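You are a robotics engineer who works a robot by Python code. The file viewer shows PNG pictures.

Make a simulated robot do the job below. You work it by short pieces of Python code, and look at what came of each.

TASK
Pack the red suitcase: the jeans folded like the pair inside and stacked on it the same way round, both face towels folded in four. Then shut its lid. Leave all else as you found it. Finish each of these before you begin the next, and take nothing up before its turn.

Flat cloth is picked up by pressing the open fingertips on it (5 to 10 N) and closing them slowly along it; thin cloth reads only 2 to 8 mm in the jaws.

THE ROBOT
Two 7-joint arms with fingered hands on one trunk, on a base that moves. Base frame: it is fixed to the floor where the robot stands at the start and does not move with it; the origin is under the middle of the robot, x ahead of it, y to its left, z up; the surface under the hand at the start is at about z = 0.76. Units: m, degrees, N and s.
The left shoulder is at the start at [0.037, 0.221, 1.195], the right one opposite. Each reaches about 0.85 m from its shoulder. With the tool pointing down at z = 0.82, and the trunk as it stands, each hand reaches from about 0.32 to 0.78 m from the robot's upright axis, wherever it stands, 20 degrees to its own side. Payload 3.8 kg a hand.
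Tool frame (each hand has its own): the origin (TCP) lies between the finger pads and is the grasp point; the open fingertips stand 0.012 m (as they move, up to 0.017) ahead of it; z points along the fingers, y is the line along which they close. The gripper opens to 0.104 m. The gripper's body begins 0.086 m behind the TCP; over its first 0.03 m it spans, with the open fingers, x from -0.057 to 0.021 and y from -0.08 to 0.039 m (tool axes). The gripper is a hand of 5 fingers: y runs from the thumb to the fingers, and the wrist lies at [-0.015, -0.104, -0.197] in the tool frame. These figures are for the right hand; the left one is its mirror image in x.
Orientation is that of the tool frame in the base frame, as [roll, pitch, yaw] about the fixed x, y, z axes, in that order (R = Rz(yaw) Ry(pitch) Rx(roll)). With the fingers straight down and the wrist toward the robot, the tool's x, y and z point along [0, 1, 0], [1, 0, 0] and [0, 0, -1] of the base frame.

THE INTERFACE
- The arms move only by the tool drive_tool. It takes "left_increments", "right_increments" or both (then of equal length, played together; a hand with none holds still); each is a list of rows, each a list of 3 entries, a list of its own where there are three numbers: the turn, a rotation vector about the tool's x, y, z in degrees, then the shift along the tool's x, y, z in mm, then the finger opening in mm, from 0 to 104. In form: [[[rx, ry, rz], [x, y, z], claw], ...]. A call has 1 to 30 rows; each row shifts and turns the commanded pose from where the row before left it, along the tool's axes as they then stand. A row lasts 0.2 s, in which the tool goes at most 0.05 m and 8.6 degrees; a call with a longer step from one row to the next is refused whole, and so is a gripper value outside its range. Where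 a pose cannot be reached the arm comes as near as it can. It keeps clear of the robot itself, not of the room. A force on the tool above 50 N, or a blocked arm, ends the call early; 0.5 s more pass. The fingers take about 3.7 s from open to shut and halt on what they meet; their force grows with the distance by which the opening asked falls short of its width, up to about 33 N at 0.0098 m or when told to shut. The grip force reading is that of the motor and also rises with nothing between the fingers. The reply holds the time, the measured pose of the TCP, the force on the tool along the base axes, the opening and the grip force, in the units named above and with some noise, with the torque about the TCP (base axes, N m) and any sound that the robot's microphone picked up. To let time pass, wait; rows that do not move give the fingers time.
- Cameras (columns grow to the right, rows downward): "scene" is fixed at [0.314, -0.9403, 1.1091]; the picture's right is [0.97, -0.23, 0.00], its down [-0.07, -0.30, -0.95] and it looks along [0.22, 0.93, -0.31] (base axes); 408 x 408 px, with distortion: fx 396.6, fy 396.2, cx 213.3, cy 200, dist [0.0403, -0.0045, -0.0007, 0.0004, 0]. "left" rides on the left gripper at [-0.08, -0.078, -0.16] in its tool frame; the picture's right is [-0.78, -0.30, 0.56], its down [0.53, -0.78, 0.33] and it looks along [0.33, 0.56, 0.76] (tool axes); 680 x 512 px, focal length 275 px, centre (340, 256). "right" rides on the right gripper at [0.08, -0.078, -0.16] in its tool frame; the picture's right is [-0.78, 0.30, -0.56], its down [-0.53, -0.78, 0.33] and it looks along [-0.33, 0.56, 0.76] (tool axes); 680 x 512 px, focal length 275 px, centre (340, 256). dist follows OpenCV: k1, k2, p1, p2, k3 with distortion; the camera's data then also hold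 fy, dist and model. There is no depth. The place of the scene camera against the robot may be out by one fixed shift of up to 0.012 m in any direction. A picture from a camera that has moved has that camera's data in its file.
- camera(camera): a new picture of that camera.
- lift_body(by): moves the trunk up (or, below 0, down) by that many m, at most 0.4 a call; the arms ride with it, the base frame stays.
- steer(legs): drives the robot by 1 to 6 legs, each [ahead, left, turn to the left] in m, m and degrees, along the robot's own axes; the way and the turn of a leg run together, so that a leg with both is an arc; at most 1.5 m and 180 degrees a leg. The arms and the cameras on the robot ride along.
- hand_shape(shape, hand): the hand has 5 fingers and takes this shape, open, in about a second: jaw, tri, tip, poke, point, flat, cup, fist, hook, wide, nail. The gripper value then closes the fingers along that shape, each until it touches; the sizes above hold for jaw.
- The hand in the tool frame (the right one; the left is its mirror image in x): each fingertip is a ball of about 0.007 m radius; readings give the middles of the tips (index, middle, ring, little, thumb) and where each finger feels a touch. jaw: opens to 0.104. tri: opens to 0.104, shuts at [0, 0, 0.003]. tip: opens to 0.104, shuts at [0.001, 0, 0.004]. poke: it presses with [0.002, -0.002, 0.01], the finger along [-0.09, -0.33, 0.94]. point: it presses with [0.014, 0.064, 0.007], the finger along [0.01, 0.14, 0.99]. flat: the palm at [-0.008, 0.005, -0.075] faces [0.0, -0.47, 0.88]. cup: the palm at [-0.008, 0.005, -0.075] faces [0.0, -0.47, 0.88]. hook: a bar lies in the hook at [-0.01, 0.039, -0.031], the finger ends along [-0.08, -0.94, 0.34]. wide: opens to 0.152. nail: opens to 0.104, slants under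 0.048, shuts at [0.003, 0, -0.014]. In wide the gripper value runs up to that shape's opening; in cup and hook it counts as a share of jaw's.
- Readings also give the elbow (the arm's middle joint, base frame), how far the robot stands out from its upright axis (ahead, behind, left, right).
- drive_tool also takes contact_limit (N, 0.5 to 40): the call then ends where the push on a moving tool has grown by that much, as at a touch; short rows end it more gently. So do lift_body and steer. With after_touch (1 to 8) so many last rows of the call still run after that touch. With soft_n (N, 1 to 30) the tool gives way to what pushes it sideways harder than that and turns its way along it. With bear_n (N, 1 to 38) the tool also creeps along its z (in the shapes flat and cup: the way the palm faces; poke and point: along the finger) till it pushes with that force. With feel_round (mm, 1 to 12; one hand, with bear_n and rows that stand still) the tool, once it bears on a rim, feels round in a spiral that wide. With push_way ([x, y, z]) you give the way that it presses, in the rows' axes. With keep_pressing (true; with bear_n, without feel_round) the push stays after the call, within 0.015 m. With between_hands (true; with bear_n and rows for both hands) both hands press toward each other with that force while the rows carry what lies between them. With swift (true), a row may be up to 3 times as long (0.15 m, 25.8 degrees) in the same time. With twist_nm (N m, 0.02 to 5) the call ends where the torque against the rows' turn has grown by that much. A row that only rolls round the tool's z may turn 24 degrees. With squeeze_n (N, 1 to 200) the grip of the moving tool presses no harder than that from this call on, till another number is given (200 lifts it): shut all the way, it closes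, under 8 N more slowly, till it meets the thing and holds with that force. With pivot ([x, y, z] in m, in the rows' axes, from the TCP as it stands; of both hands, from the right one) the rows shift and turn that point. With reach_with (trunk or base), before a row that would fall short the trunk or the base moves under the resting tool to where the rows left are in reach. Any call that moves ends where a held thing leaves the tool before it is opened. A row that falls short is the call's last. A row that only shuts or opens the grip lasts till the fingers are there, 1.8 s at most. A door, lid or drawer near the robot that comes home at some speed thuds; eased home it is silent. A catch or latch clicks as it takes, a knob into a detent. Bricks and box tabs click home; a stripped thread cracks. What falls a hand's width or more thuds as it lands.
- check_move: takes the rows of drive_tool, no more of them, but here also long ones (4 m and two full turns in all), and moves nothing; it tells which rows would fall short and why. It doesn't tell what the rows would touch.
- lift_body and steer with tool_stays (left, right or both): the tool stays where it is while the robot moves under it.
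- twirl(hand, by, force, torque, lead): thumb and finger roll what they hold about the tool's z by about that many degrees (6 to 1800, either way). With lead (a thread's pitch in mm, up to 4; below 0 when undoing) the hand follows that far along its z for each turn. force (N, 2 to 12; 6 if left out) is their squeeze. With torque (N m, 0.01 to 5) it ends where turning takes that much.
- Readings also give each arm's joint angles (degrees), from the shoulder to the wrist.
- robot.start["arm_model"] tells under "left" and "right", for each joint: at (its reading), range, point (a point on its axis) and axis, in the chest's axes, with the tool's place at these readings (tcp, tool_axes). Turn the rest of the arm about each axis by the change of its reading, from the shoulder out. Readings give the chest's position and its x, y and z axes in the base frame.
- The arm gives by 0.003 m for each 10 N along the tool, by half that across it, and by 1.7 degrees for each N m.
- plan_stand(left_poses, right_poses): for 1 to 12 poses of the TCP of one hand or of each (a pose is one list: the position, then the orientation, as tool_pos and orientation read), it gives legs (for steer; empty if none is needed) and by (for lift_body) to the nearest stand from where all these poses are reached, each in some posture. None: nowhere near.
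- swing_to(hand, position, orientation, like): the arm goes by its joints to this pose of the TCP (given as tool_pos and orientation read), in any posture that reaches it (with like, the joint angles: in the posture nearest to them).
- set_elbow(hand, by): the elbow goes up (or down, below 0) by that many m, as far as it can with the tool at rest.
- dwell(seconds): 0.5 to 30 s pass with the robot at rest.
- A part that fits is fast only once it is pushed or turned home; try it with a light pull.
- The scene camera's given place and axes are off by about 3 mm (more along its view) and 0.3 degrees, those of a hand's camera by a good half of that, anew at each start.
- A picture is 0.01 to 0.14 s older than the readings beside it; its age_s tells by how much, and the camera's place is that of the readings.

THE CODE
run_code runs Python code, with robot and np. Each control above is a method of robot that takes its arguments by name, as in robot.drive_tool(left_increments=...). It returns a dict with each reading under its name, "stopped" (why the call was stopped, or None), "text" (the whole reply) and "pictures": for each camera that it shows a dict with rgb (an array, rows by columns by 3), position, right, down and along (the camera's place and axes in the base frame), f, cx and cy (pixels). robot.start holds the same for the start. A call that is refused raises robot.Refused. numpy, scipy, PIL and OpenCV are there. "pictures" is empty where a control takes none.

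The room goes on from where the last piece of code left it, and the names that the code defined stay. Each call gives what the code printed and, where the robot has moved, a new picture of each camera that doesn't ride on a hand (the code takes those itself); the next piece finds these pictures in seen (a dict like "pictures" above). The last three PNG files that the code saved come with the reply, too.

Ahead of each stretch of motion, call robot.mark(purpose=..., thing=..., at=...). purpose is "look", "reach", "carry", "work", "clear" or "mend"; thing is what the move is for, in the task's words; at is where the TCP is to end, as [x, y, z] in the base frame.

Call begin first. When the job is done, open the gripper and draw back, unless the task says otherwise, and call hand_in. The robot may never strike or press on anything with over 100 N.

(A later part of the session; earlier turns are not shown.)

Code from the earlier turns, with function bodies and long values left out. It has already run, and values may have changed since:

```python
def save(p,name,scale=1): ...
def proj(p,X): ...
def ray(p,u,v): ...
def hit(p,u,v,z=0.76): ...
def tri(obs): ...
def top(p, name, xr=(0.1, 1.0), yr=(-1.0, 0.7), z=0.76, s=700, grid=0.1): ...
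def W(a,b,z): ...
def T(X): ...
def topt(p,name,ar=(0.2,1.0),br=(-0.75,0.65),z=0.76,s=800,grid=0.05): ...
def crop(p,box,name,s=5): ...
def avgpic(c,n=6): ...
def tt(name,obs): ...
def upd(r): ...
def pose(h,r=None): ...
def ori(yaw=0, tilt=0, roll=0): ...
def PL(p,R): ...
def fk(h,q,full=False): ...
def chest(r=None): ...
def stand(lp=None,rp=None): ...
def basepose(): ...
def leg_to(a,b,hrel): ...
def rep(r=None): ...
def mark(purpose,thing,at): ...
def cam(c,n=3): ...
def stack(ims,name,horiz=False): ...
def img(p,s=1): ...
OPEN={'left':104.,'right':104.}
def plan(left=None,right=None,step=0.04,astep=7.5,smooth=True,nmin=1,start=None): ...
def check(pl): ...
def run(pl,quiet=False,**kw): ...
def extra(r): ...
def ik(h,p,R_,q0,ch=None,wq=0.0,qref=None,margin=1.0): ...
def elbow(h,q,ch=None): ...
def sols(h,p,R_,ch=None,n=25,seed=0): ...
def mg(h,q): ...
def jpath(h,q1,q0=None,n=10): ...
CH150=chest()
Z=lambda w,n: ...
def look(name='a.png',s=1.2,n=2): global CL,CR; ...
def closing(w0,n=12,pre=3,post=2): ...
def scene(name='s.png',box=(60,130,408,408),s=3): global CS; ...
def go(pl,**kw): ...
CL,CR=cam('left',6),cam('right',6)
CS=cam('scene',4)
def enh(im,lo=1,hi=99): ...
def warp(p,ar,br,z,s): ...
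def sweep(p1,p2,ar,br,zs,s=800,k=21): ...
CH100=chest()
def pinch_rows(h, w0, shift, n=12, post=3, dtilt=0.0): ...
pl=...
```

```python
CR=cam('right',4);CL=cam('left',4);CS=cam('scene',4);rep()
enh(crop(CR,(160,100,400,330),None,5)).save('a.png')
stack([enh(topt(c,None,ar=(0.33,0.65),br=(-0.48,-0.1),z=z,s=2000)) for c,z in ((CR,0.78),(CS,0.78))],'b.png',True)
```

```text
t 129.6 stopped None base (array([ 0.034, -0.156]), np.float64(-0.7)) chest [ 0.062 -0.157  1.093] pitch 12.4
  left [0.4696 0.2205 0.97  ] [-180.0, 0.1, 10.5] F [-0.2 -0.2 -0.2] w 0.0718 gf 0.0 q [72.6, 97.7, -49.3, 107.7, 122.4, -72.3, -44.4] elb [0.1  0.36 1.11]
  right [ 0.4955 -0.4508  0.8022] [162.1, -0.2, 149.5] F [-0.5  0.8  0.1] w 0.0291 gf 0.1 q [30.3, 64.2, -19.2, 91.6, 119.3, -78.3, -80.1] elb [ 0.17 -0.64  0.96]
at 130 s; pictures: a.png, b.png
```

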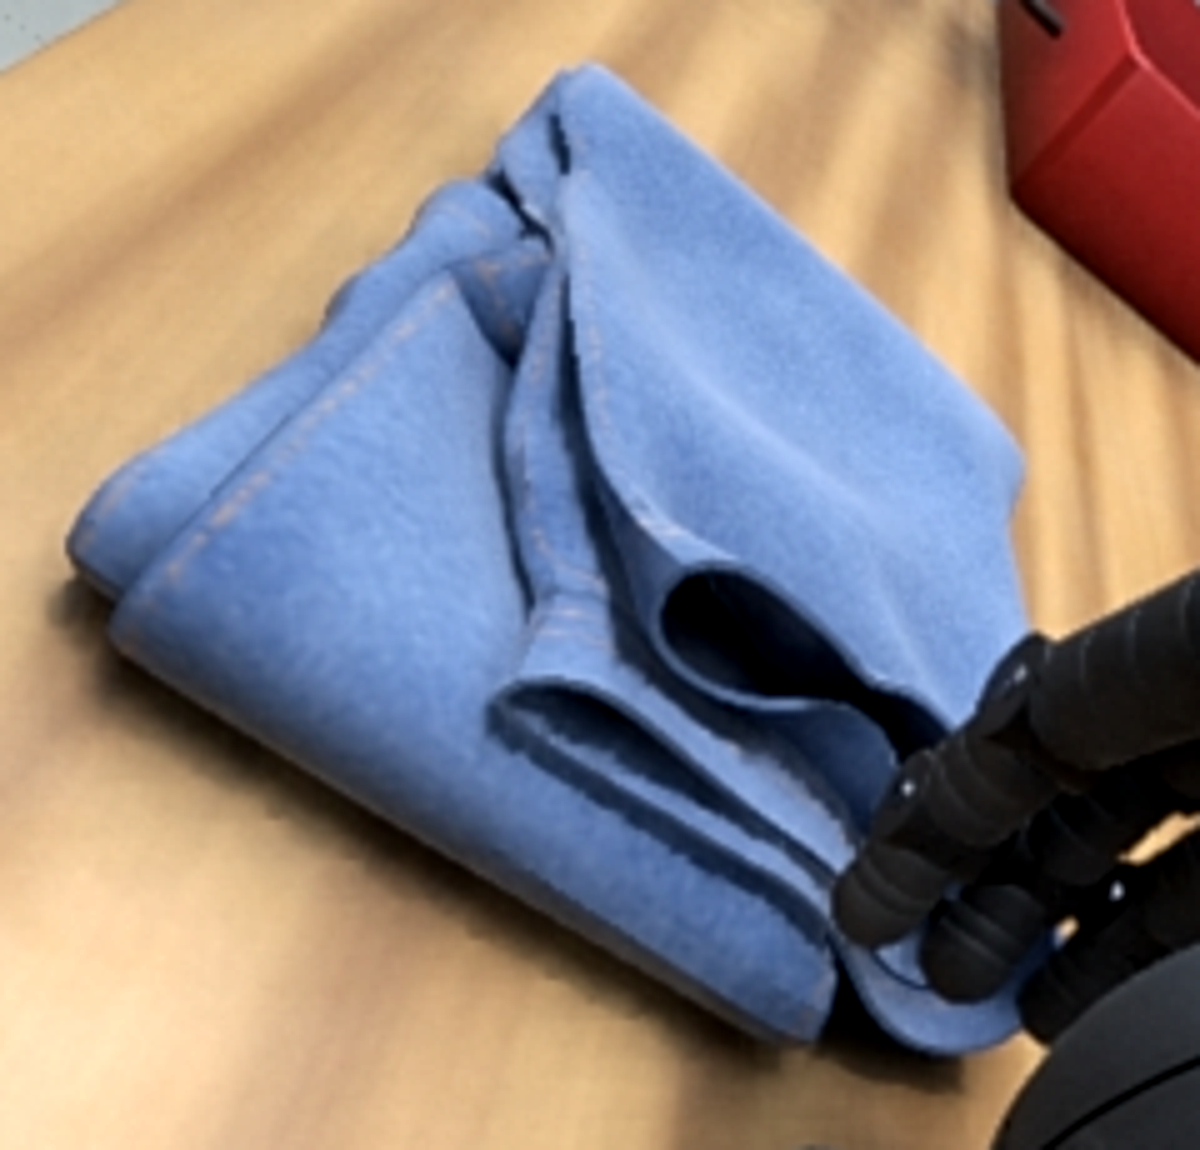

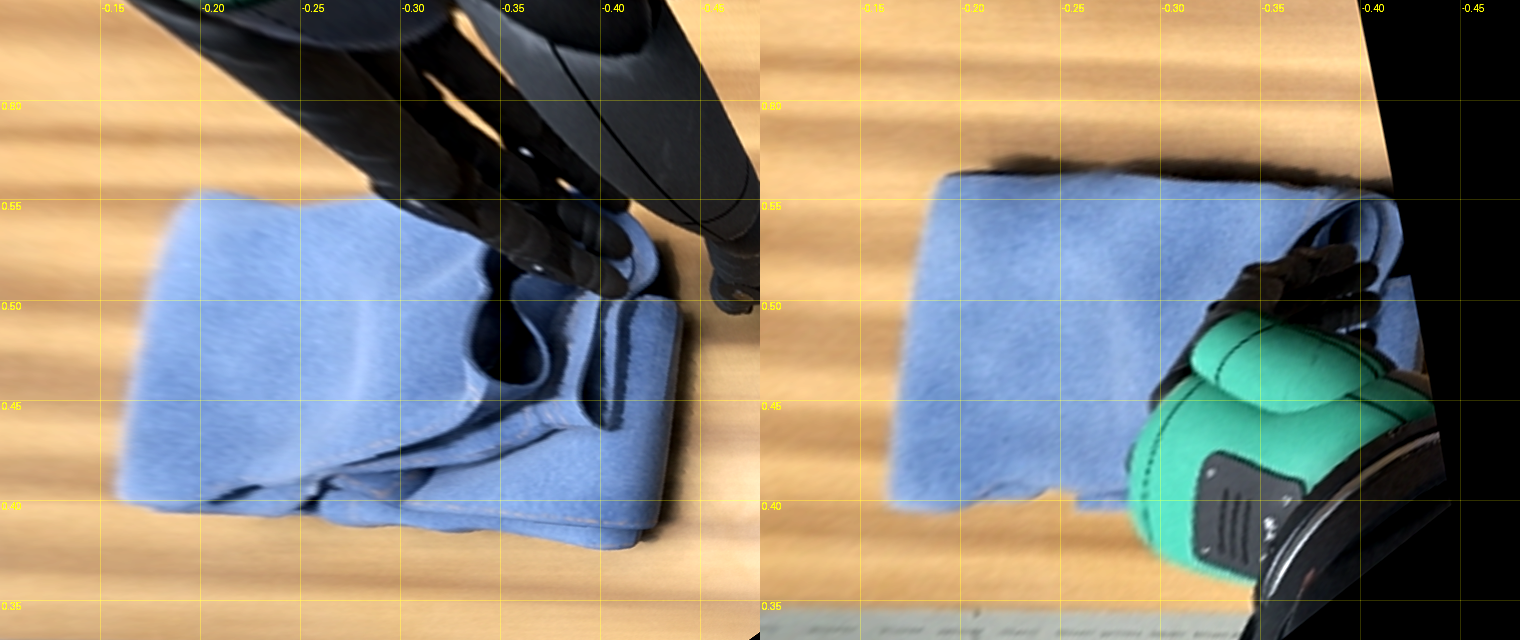

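```python
wl=[(W(0.48,-0.05,0.95),ori(-80,-10),76),(W(0.48,-0.36,0.885),ori(-95,-20),80)]
wr=[(W(0.47,-0.54,0.87),ori(78,15),50),(W(0.42,-0.62,0.93),ori(65,10),70)]
pl=plan(left=wl+[(W(0.478,-0.392,0.785),ori(-95,-20),80)],right=wr+[(None,None,None)],step=0.045)
check(pl)
for base_a in [0.034,0.06]:
  for nm,ch0,a0,b0 in [('100',CH100,0.023,-0.254),('150',CH150,0.017,-0.261)]:
    for bb in [0.15,0.22]:
        ch=(ch0[0]+W(base_a-a0,bb-b0,0),ch0[1])
        o=[]
        for tl in [0,-10,-20,-30]:
            q,e,ea=ik('left',W(0.80,0.365,0.81),ori(0,tl),np.array([75,35,-45,60,52,-72,10.]),ch);o.append((tl,round(e),round(q[3]),round(q[5]),round(elbow('left',q,ch)[2],2)))
        print(base_a,nm,bb,o)
```

```text
rows 18 every row is in reach
left fingertips at the last pose, as now bent (base frame): [[0.249, -0.585, 0.766], [0.265, -0.593, 0.766], [0.278, -0.604, 0.769], [0.288, -0.615, 0.781], [0.294, -0.519, 0.796]]
right fingertips at the last pose, as now bent (base frame): [[0.137, -0.719, 0.929], [0.148, -0.732, 0.929], [0.158, -0.745, 0.932], [0.168, -0.756, 0.945], [0.109, -0.753, 0.922]]
0.034 100 0.15 [(0, 0, 45, -59, np.float64(1.0)), (-10, 3, 11, -58, np.float64(1.06)), (-20, 17, 11, -62, np.float64(1.06)), (-30, 31, 11, -67, np.float64(1.06))]
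0.034 100 0.22 [(0, 0, 43, -60, np.float64(1.0)), (-10, 4, 11, -58, np.float64(1.06)), (-20, 18, 11, -62, np.float64(1.06)), (-30, 33, 11, -66, np.float64(1.06))]
0.034 150 0.15 [(0, 0, 60, -71, np.float64(0.94)), (-10, 0, 40, -75, np.float64(0.98)), (-20, 7, 11, -73, np.float64(1.03)), (-30, 21, 11, -77, np.float64(1.03))]
0.034 150 0.22 [(0, 0, 58, -71, np.float64(0.95)), (-10, 0, 37, -74, np.float64(0.99)), (-20, 8, 11, -72, np.float64(1.03)), (-30, 22, 11, -76, np.float64(1.03))]
0.06 100 0.15 [(0, 0, 59, -63, np.float64(0.98)), (-10, 0, 40, -68, np.float64(1.02)), (-20, 7, 11, -68, np.float64(1.06)), (-30, 21, 11, -71, np.float64(1.06))]
0.06 100 0.22 [(0, 0, 57, -64, np.float64(0.99)), (-10, 0, 37, -67, np.float64(1.02)), (-20, 8, 11, -66, np.float64(1.06)), (-30, 22, 11, -70, np.float64(1.06))]
0.06 150 0.15 [(0, 0, 70, -74, np.float64(0.93)), (-10, 0, 55, -80, np.float64(0.95)), (-20, 0, 30, -82, np.float64(1.0)), (-30, 11, 11, -81, np.float64(1.03))]
0.06 150 0.22 [(0, 0, 69, -75, np.float64(0.93)), (-10, 0, 54, -80, np.float64(0.96)), (-20, 0, 25, -81, np.float64(1.0)), (-30, 13, 11, -80, np.float64(1.03))]
at 130 s; pictures: scene
```

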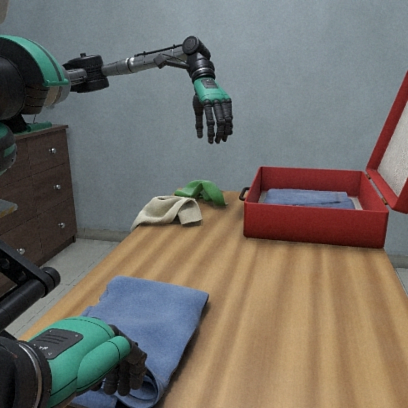

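```python
mark('reach','the jeans',W(0.478,-0.392,0.785))
pl=plan(left=wl,right=wr,step=0.045)
r=go(pl)
if r:
    look();scene(box=(0,200,300,408),s=3)
    stack([enh(topt(c,None,ar=(0.33,0.62),br=(-0.48,-0.12),z=z,s=2200)) for c,z in ((CL,0.775),(CR,0.775))],'b.png',True)
```

```text
t 133.2 stopped None base (array([ 0.034, -0.156]), np.float64(-0.7)) chest [ 0.062 -0.157  1.094] pitch 12.3
  left [ 0.4812 -0.3592  0.8841] [-159.9, -0.1, -29.5] F [ 0.2 -0.1 -0.2] w 0.0822 gf 0.1 q [99.6, -11.1, -82.7, 63.5, 90.0, -79.9, -20.7] elb [ 0.38 -0.02  1.08]
  right [ 0.4191 -0.6197  0.9292] [169.9, 0.1, 130.4] F [-0.3  0.4  0. ] w 0.0688 gf 0.1 q [-11.7, 67.6, 46.9, 95.1, 116.0, -95.8, -65.9] elb [ 0.08 -0.66  0.99]
   > left joints allow a turn about the tool's z of: [20.0, -90.0]
   > right joints allow a turn about the tool's z of: [160.0, -110.0]
at 133 s; pictures: scene, a.png, s.png, b.png
```

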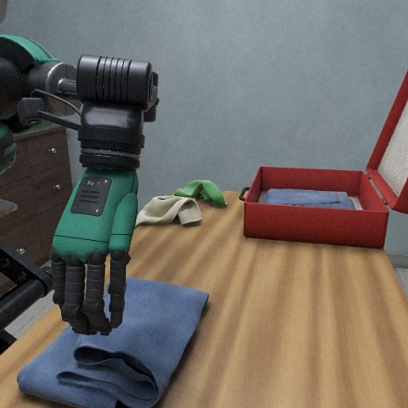

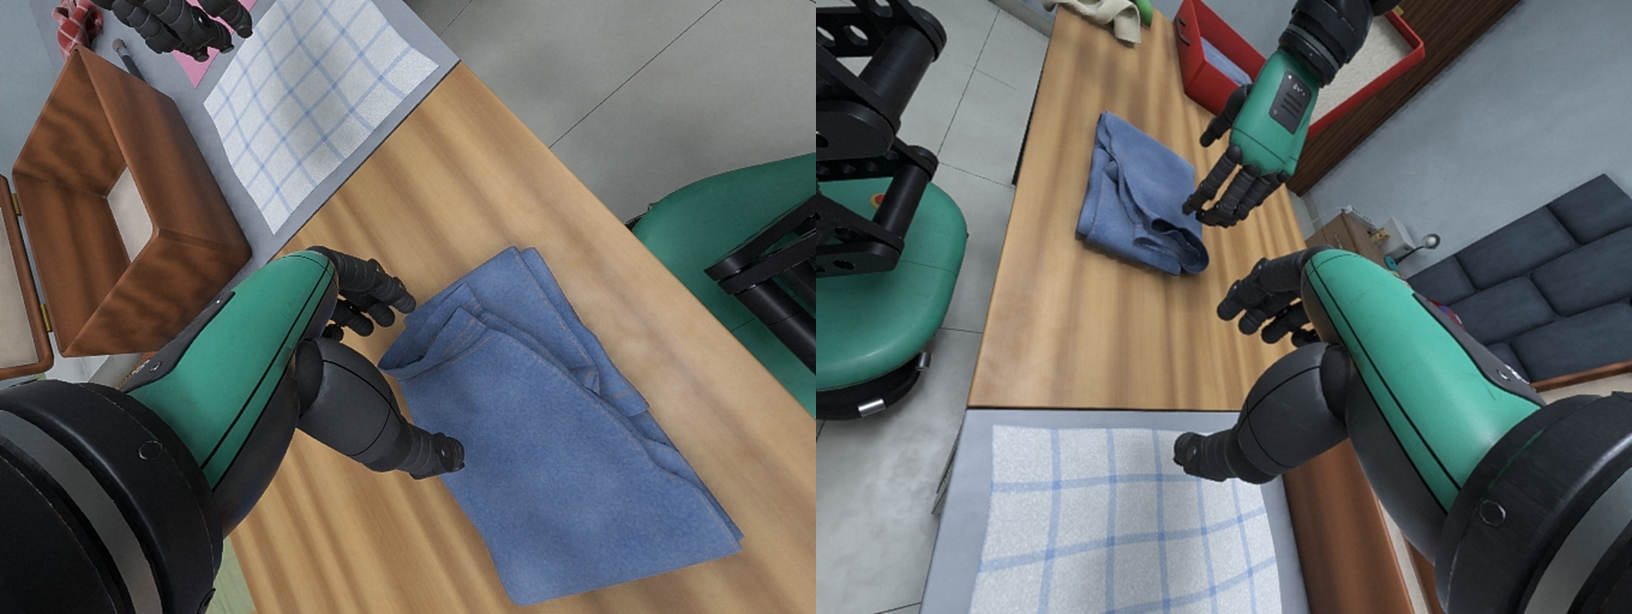

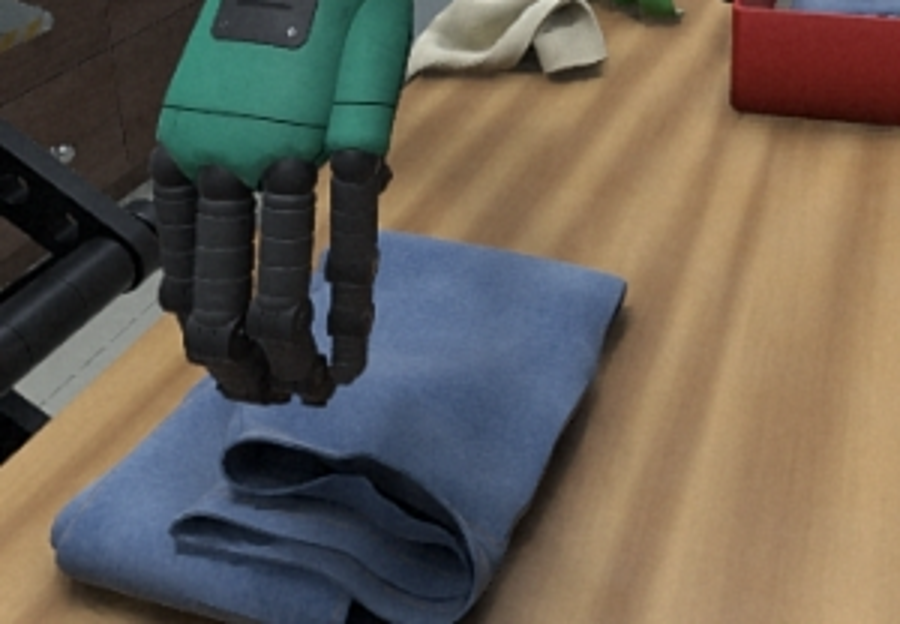

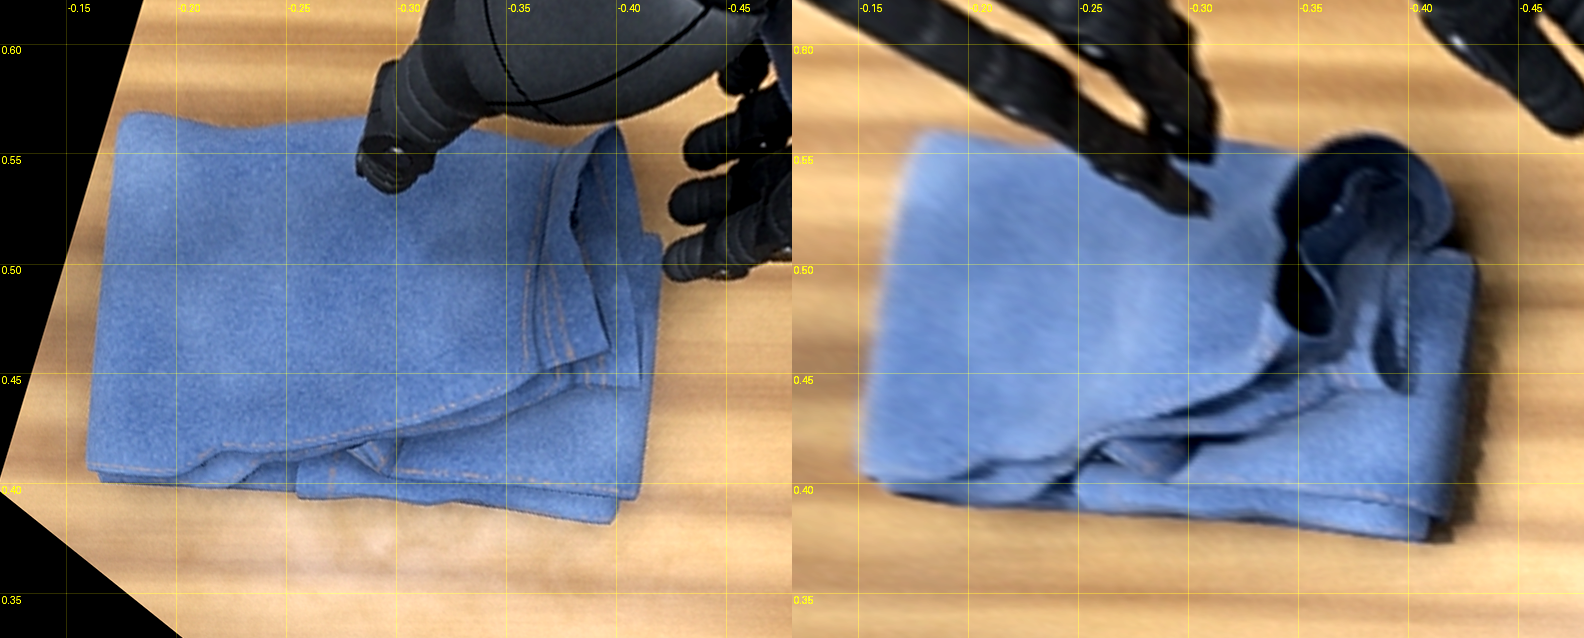

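```python
pl=plan(left=[(W(0.479,-0.388,0.835),ori(-95,-15),68),(W(0.479,-0.393,0.790),ori(-95,-14),68)],step=[0.02,0.012])
r=go(pl)
if r:
    r=run({'left_increments':Z(68,7)},bear_n=6);look();scene(box=(0,240,260,408),s=4)
```

```text
t 135.2 stopped None base (array([ 0.034, -0.156]), np.float64(-0.7)) chest [ 0.062 -0.157  1.094] pitch 12.3
  left [ 0.4792 -0.3934  0.7895] [-166.0, -0.2, -29.6] F [ 0.2 -0.1  0.1] w 0.0687 gf 0.2 q [90.7, -13.9, -89.5, 57.9, 88.0, -65.7, -24.8] elb [ 0.37 -0.04  1.03]
  right [ 0.4189 -0.6207  0.9292] [169.9, 0.1, 130.4] F [-0.3  0.3 -0.3] w 0.0688 gf 0.0 q [-11.7, 67.6, 46.8, 95.1, 116.0, -95.8, -66.0] elb [ 0.08 -0.66  0.99]
   > left joints allow a turn about the tool's z of: [20.0, -80.0]
t 137.2 stopped None base (array([ 0.034, -0.156]), np.float64(-0.7)) chest [ 0.062 -0.157  1.094] pitch 12.3
  left [ 0.4785 -0.3919  0.7819] [-166.4, -0.1, -29.6] F [ 0.7 -0.3  5.9] w 0.0655 gf 0.0 q [89.7, -13.4, -89.7, 58.3, 87.5, -64.8, -25.0] elb [ 0.37 -0.03  1.03]
  right [ 0.4186 -0.6203  0.9294] [169.9, 0.2, 130.4] F [-0.3  0.3  0. ] w 0.0688 gf 0.0 q [-11.7, 67.6, 46.8, 95.1, 116.0, -95.8, -66.0] elb [ 0.08 -0.66  0.99]
   > left_mean force: [0.21, -0.51, 3.29]
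   > left_touch: [[-0.0108, 0.0441, 0.0118], -, -, -, -]
   > right_mean force: [-0.11, 0.42, -0.09]
   > left joints allow a turn about the tool's z of: [20.0, -80.0]
at 137 s; pictures: scene, a.png, s.png
```

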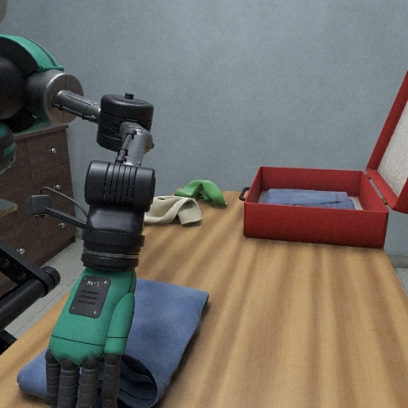

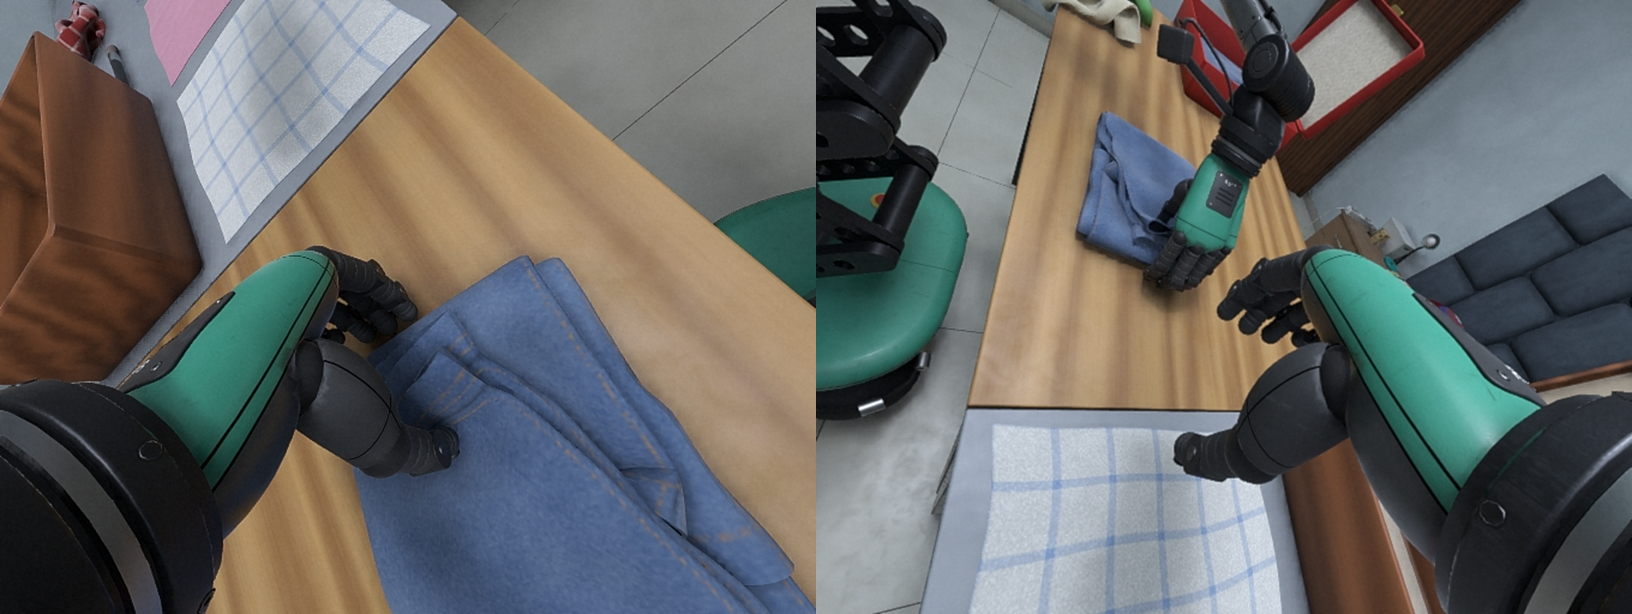

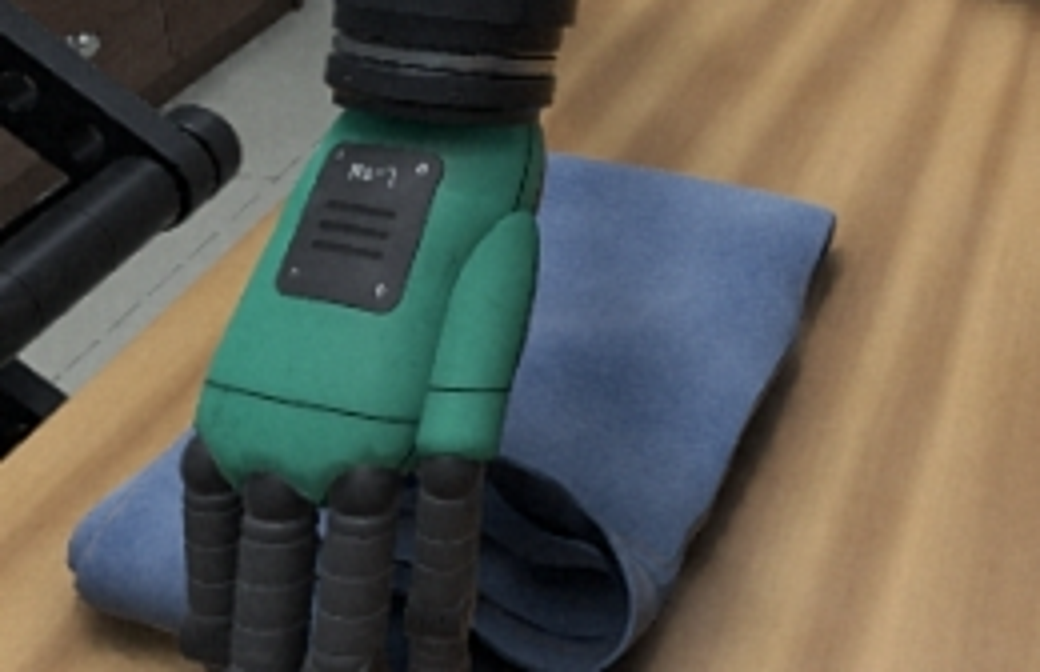

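```python
mark('carry','the jeans',W(0.80,0.365,0.81))
p,_=pose('left');t=T(p)
OPEN['left']=66
pl=plan(left=[(W(t[0]+0.003,t[1]+0.032,t[2]-0.005),ori(-95,-24),0)],step=0.002)
pl['left_increments']+=Z(0,3)
print(len(pl['left_increments']))
r=go(pl,bear_n=6,squeeze_n=18);print(r['left_fingertips']);look()
stack([crop(CL,(270,200,520,430),None,4),crop(CR,(200,80,380,260),None,5)],'b.png',True);scene(box=(0,240,260,408),s=4)
```

```text
20
t 141.6 stopped None base (array([ 0.034, -0.156]), np.float64(-0.7)) chest [ 0.062 -0.157  1.094] pitch 12.3
  left [ 0.4815 -0.3621  0.7814] [-155.8, 0.0, -29.5] F [-0.3 -2.7  5.2] w 0.021 gf 18.3 q [92.1, -15.9, -92.1, 55.3, 86.7, -73.2, -23.9] elb [ 0.37 -0.05  1.04]
  right [ 0.4186 -0.6207  0.9294] [169.8, 0.2, 130.4] F [-0.3  0.4  0. ] w 0.0688 gf 0.1 q [-11.7, 67.6, 46.8, 95.1, 116.0, -95.8, -66.0] elb [ 0.08 -0.66  0.99]
   > left_mean force: [-1.16, -2.44, 5.09]
   > right_mean force: [-0.04, 0.39, 0.07]
   > left joints allow a turn about the tool's z of: [10.0, -80.0]
[[-0.0065, 0.0194, 0.0045], [0.0114, 0.019, 0.0037], [0.0276, 0.0147, 0.001], [0.0431, 0.0157, -0.0116], [-0.0018, -0.0121, 0.0007]]
at 142 s; pictures: scene, a.png, b.png, s.png
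```

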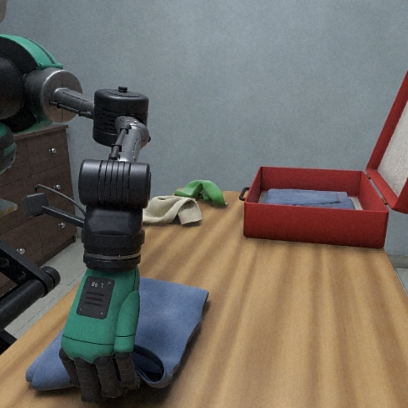

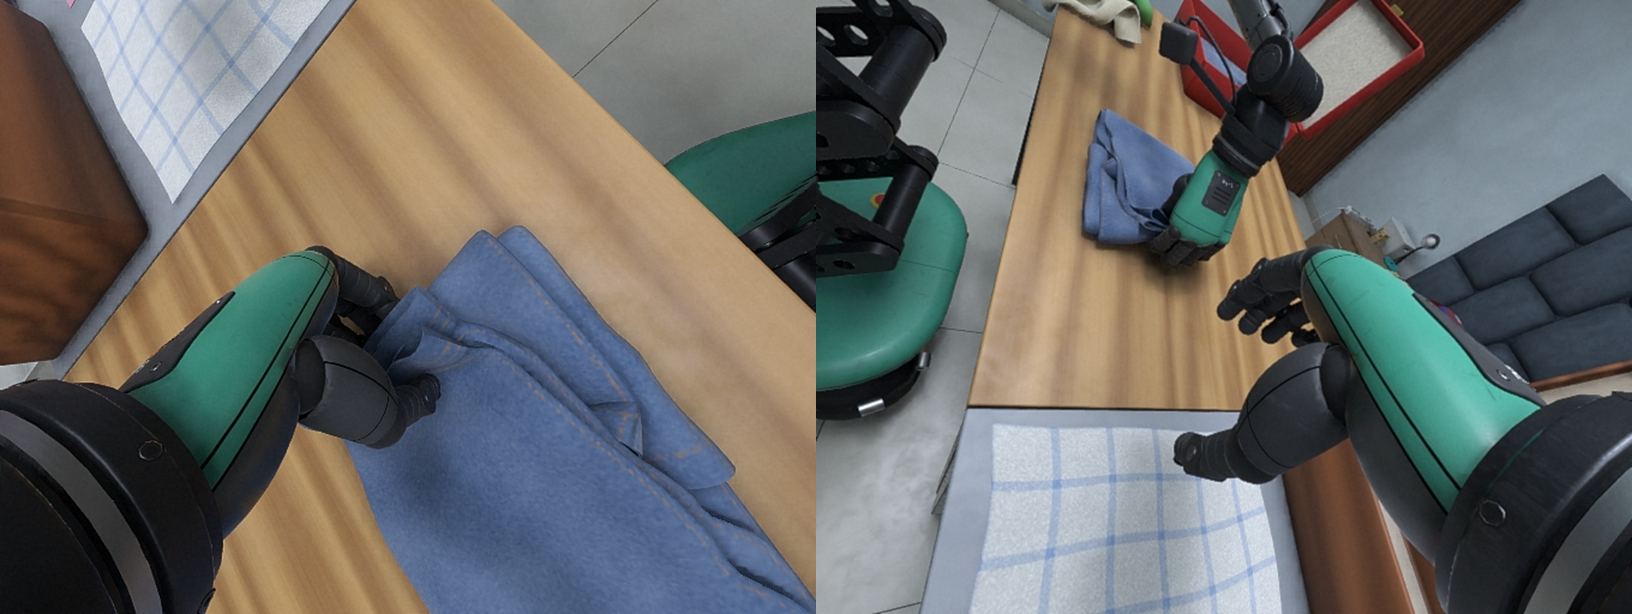

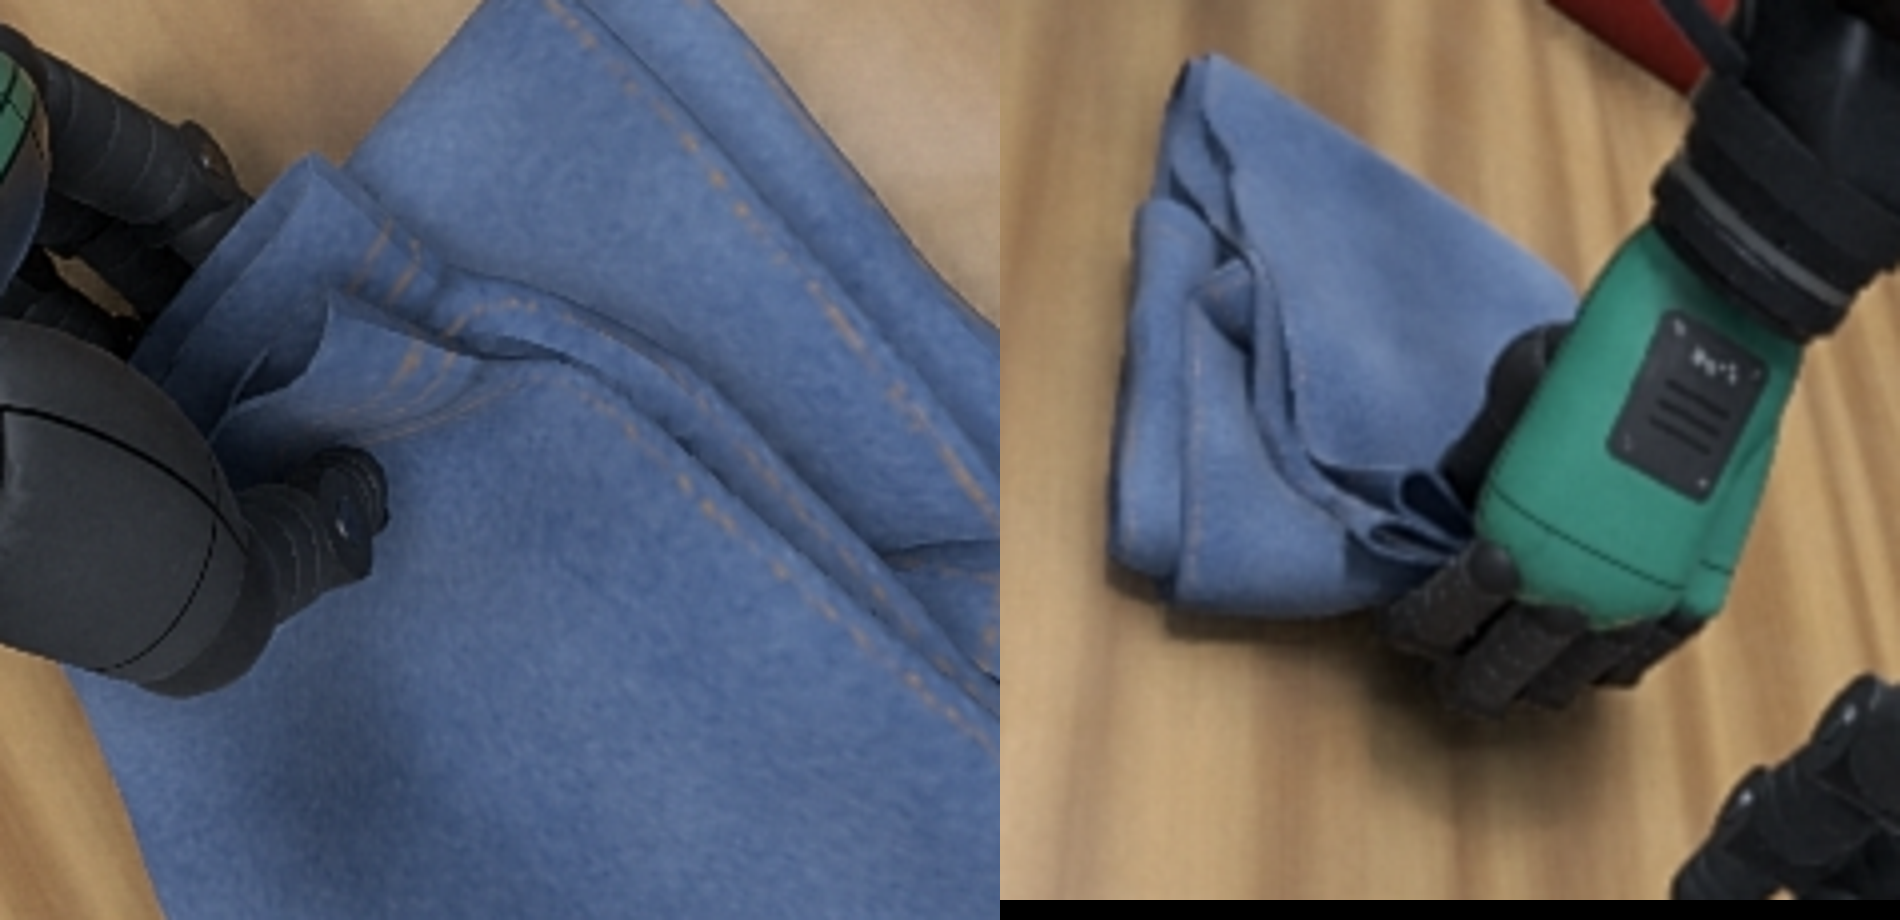

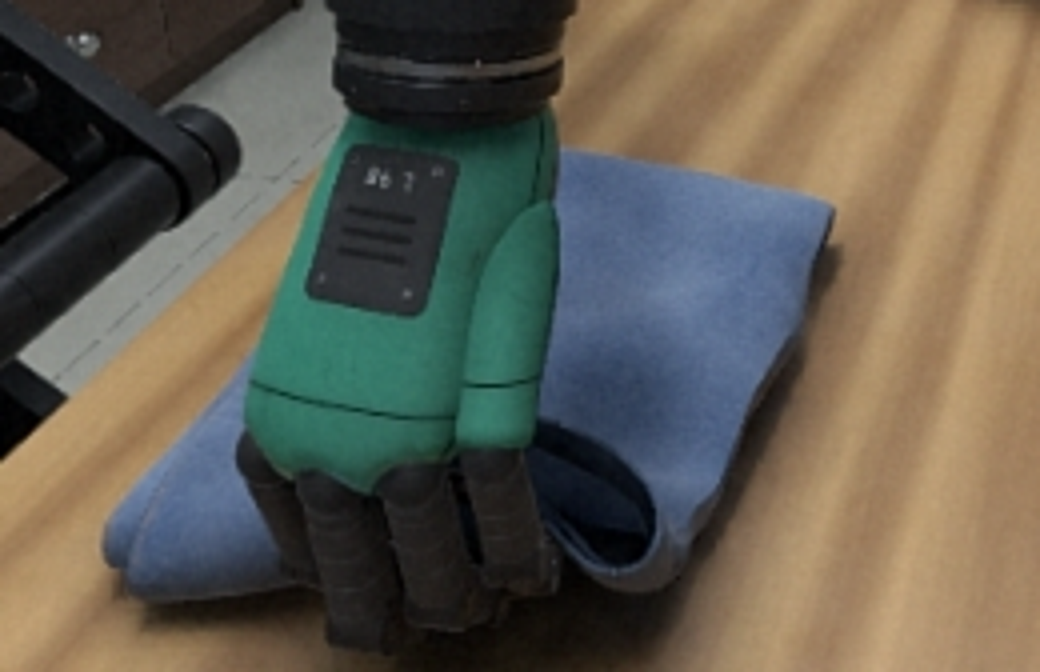

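```python
pl=plan(left=[(W(0.484,-0.35,0.83),ori(-95,-24),0),(W(0.488,-0.305,0.90),ori(-95,-18),0)],step=[0.014,0.02])
r=go(pl);look()
stack([crop(CL,(270,200,620,500),None,3),crop(CR,(170,0,380,230),None,4)],'b.png',True);scene(box=(0,140,300,408),s=3)
```

```text
t 144.0 stopped None base (array([ 0.034, -0.156]), np.float64(-0.7)) chest [ 0.062 -0.158  1.095] pitch 12.3
  left [ 0.4884 -0.3045  0.8975] [-162.0, 0.1, -29.3] F [-0.2  0.1 -2. ] w 0.0154 gf 17.6 q [101.5, 1.9, -83.8, 76.8, 94.3, -77.9, -19.8] elb [0.4  0.04 1.09]
  right [ 0.419  -0.6207  0.9291] [169.9, 0.1, 130.4] F [-0.4  0.5  0. ] w 0.0688 gf 0.1 q [-11.7, 67.6, 46.7, 95.1, 116.0, -95.7, -66.0] elb [ 0.08 -0.66  0.99]
   > left joints allow a turn about the tool's z of: [50.0, -120.0]
at 144 s; pictures: scene, a.png, b.png, s.png
```

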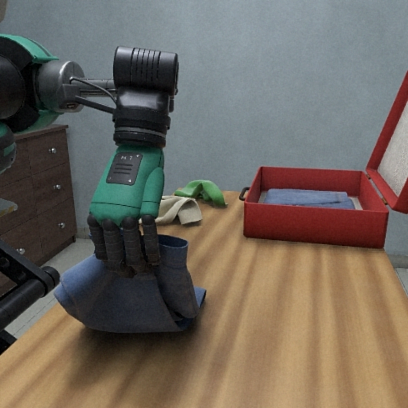

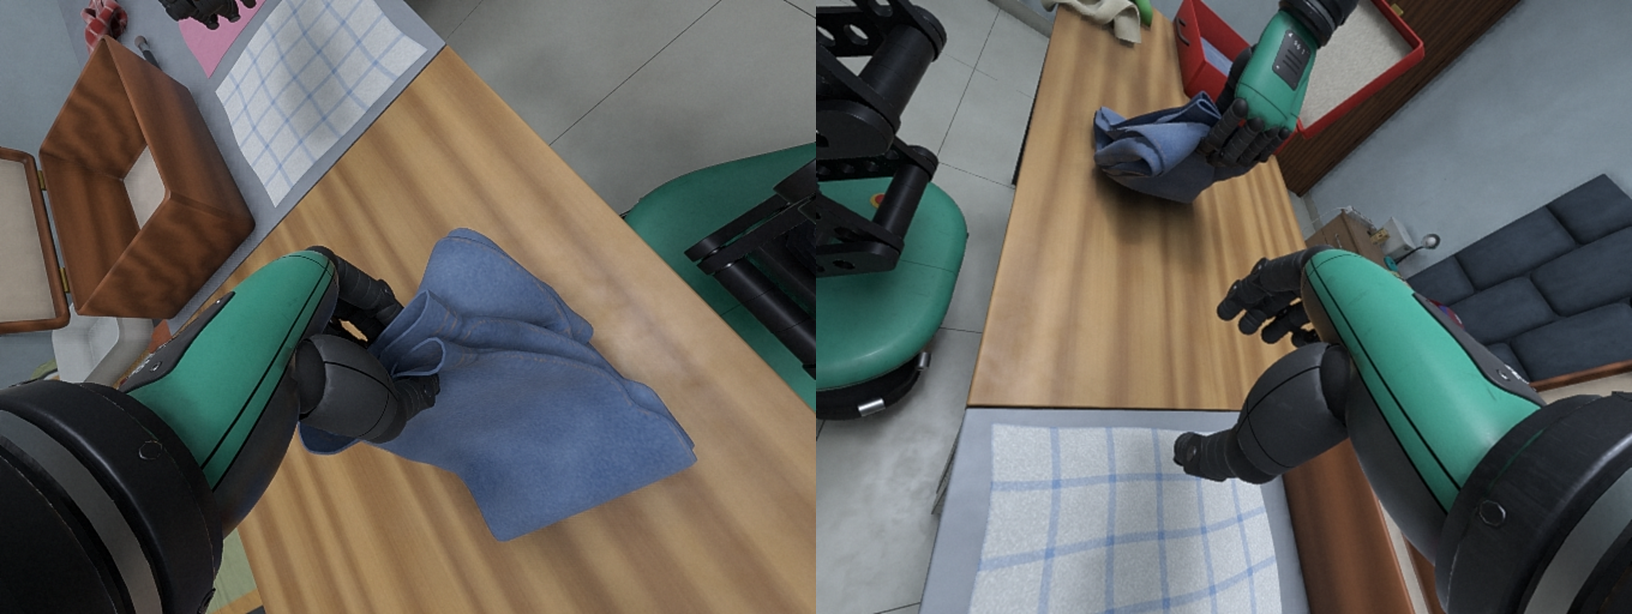

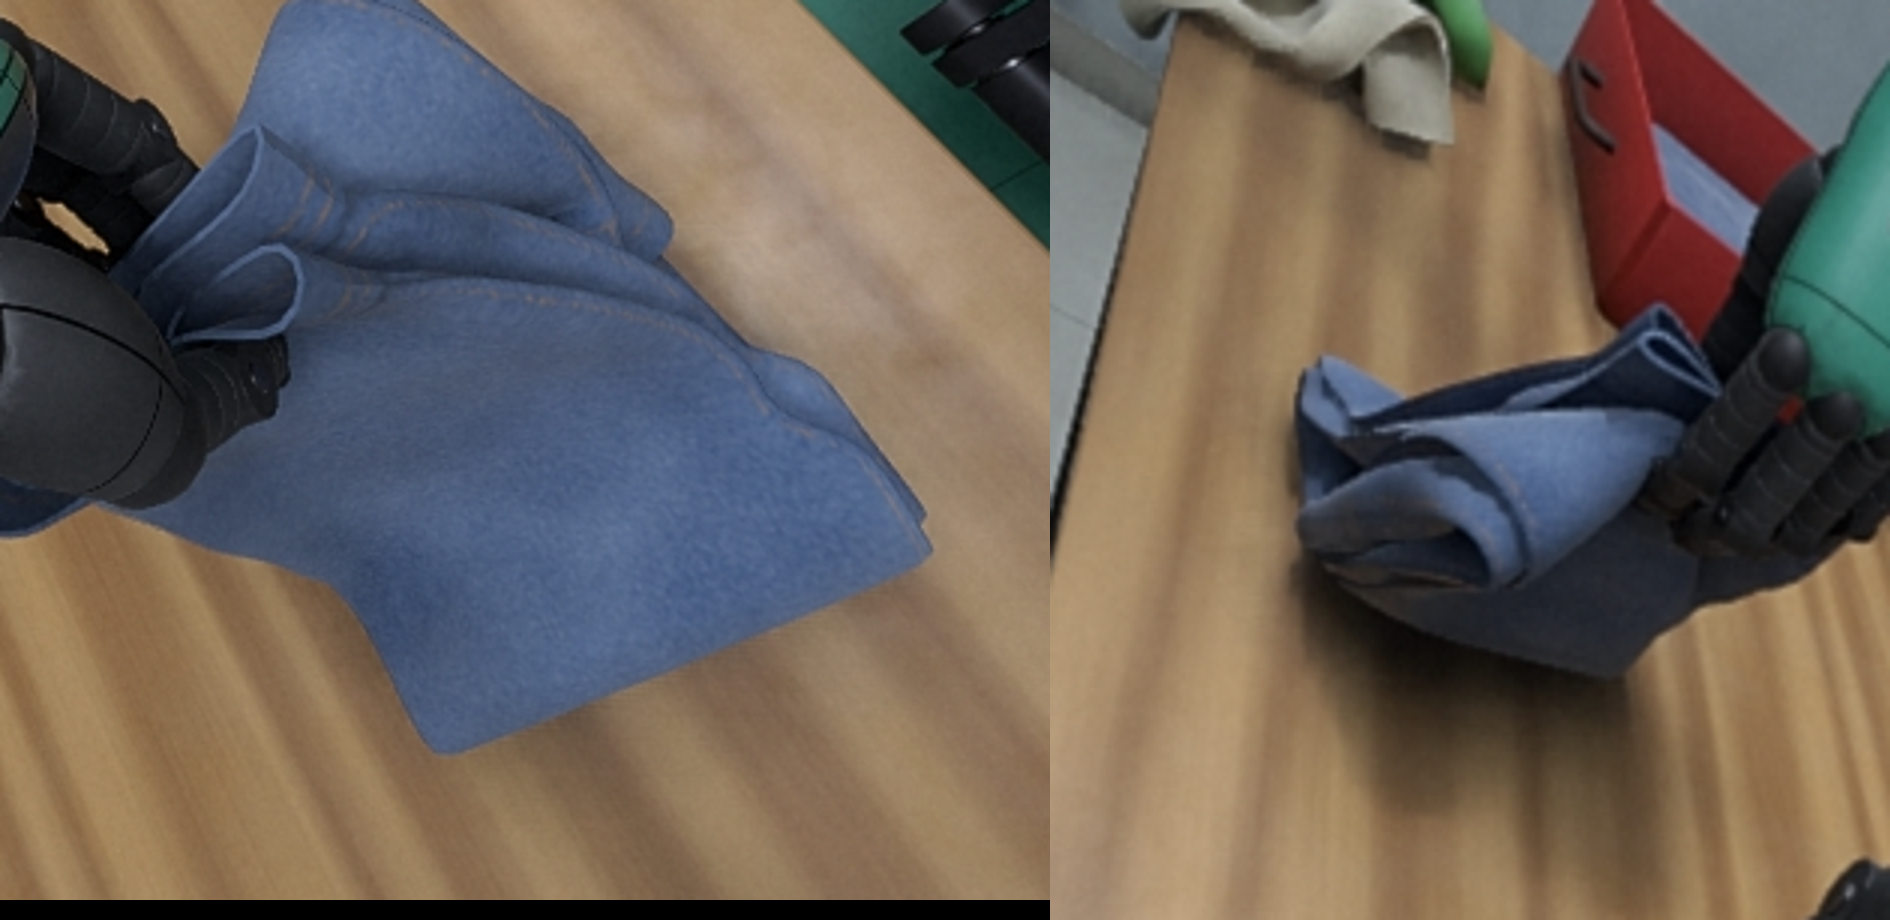

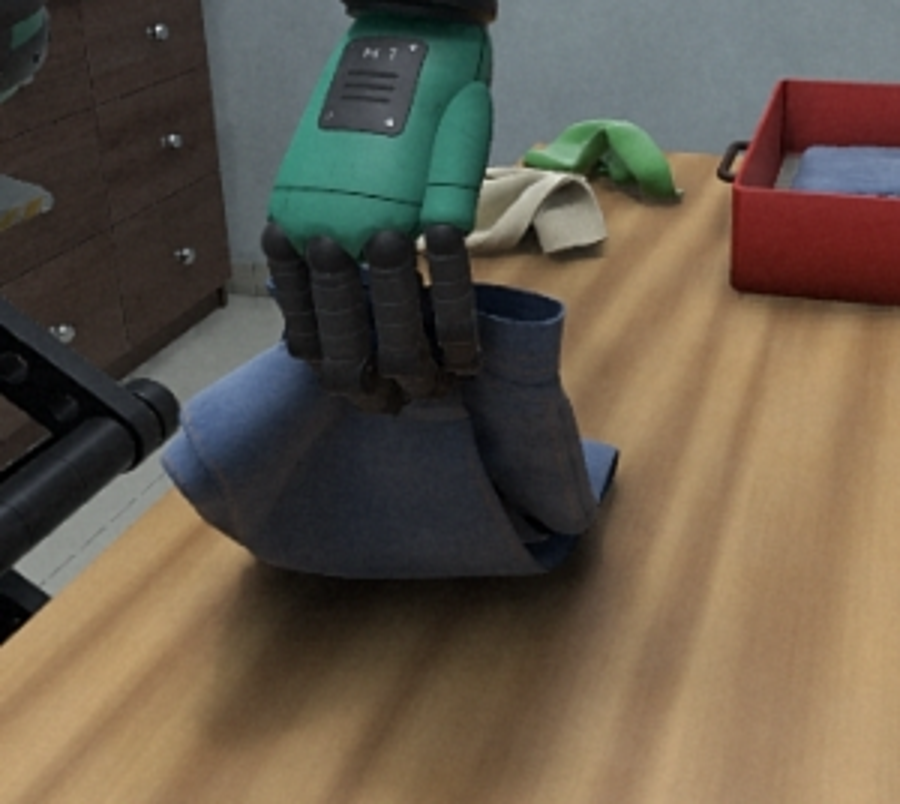

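```python
pl=plan(left=[(W(0.494,-0.245,0.965),ori(-95,-10),0),(W(0.50,-0.19,1.02),ori(-90,-4),0)],step=0.02)
r=go(pl,squeeze_n=28);look()
stack([crop(CL,(270,200,620,500),None,3),crop(CR,(170,0,380,230),None,4)],'b.png',True);scene(box=(0,80,300,380),s=3)
```

```text
t 146.4 stopped None base (array([ 0.034, -0.156]), np.float64(-0.7)) chest [ 0.062 -0.157  1.095] pitch 12.3
  left [ 0.4999 -0.1898  1.0207] [-176.0, 0.1, -24.8] F [ 0.2  0.1 -2.6] w 0.0106 gf 28.5 q [103.3, 27.5, -68.7, 94.5, 104.9, -80.9, -20.7] elb [0.37 0.17 1.1 ]
  right [ 0.4191 -0.6203  0.9293] [169.9, 0.1, 130.4] F [-0.3  0.2  0.1] w 0.0688 gf 0.0 q [-11.7, 67.6, 46.7, 95.0, 116.0, -95.7, -66.1] elb [ 0.08 -0.66  0.99]
   > left joints allow a turn about the tool's z of: [80.0, -200.0]
at 148 s; pictures: scene, a.png, b.png, s.png
```

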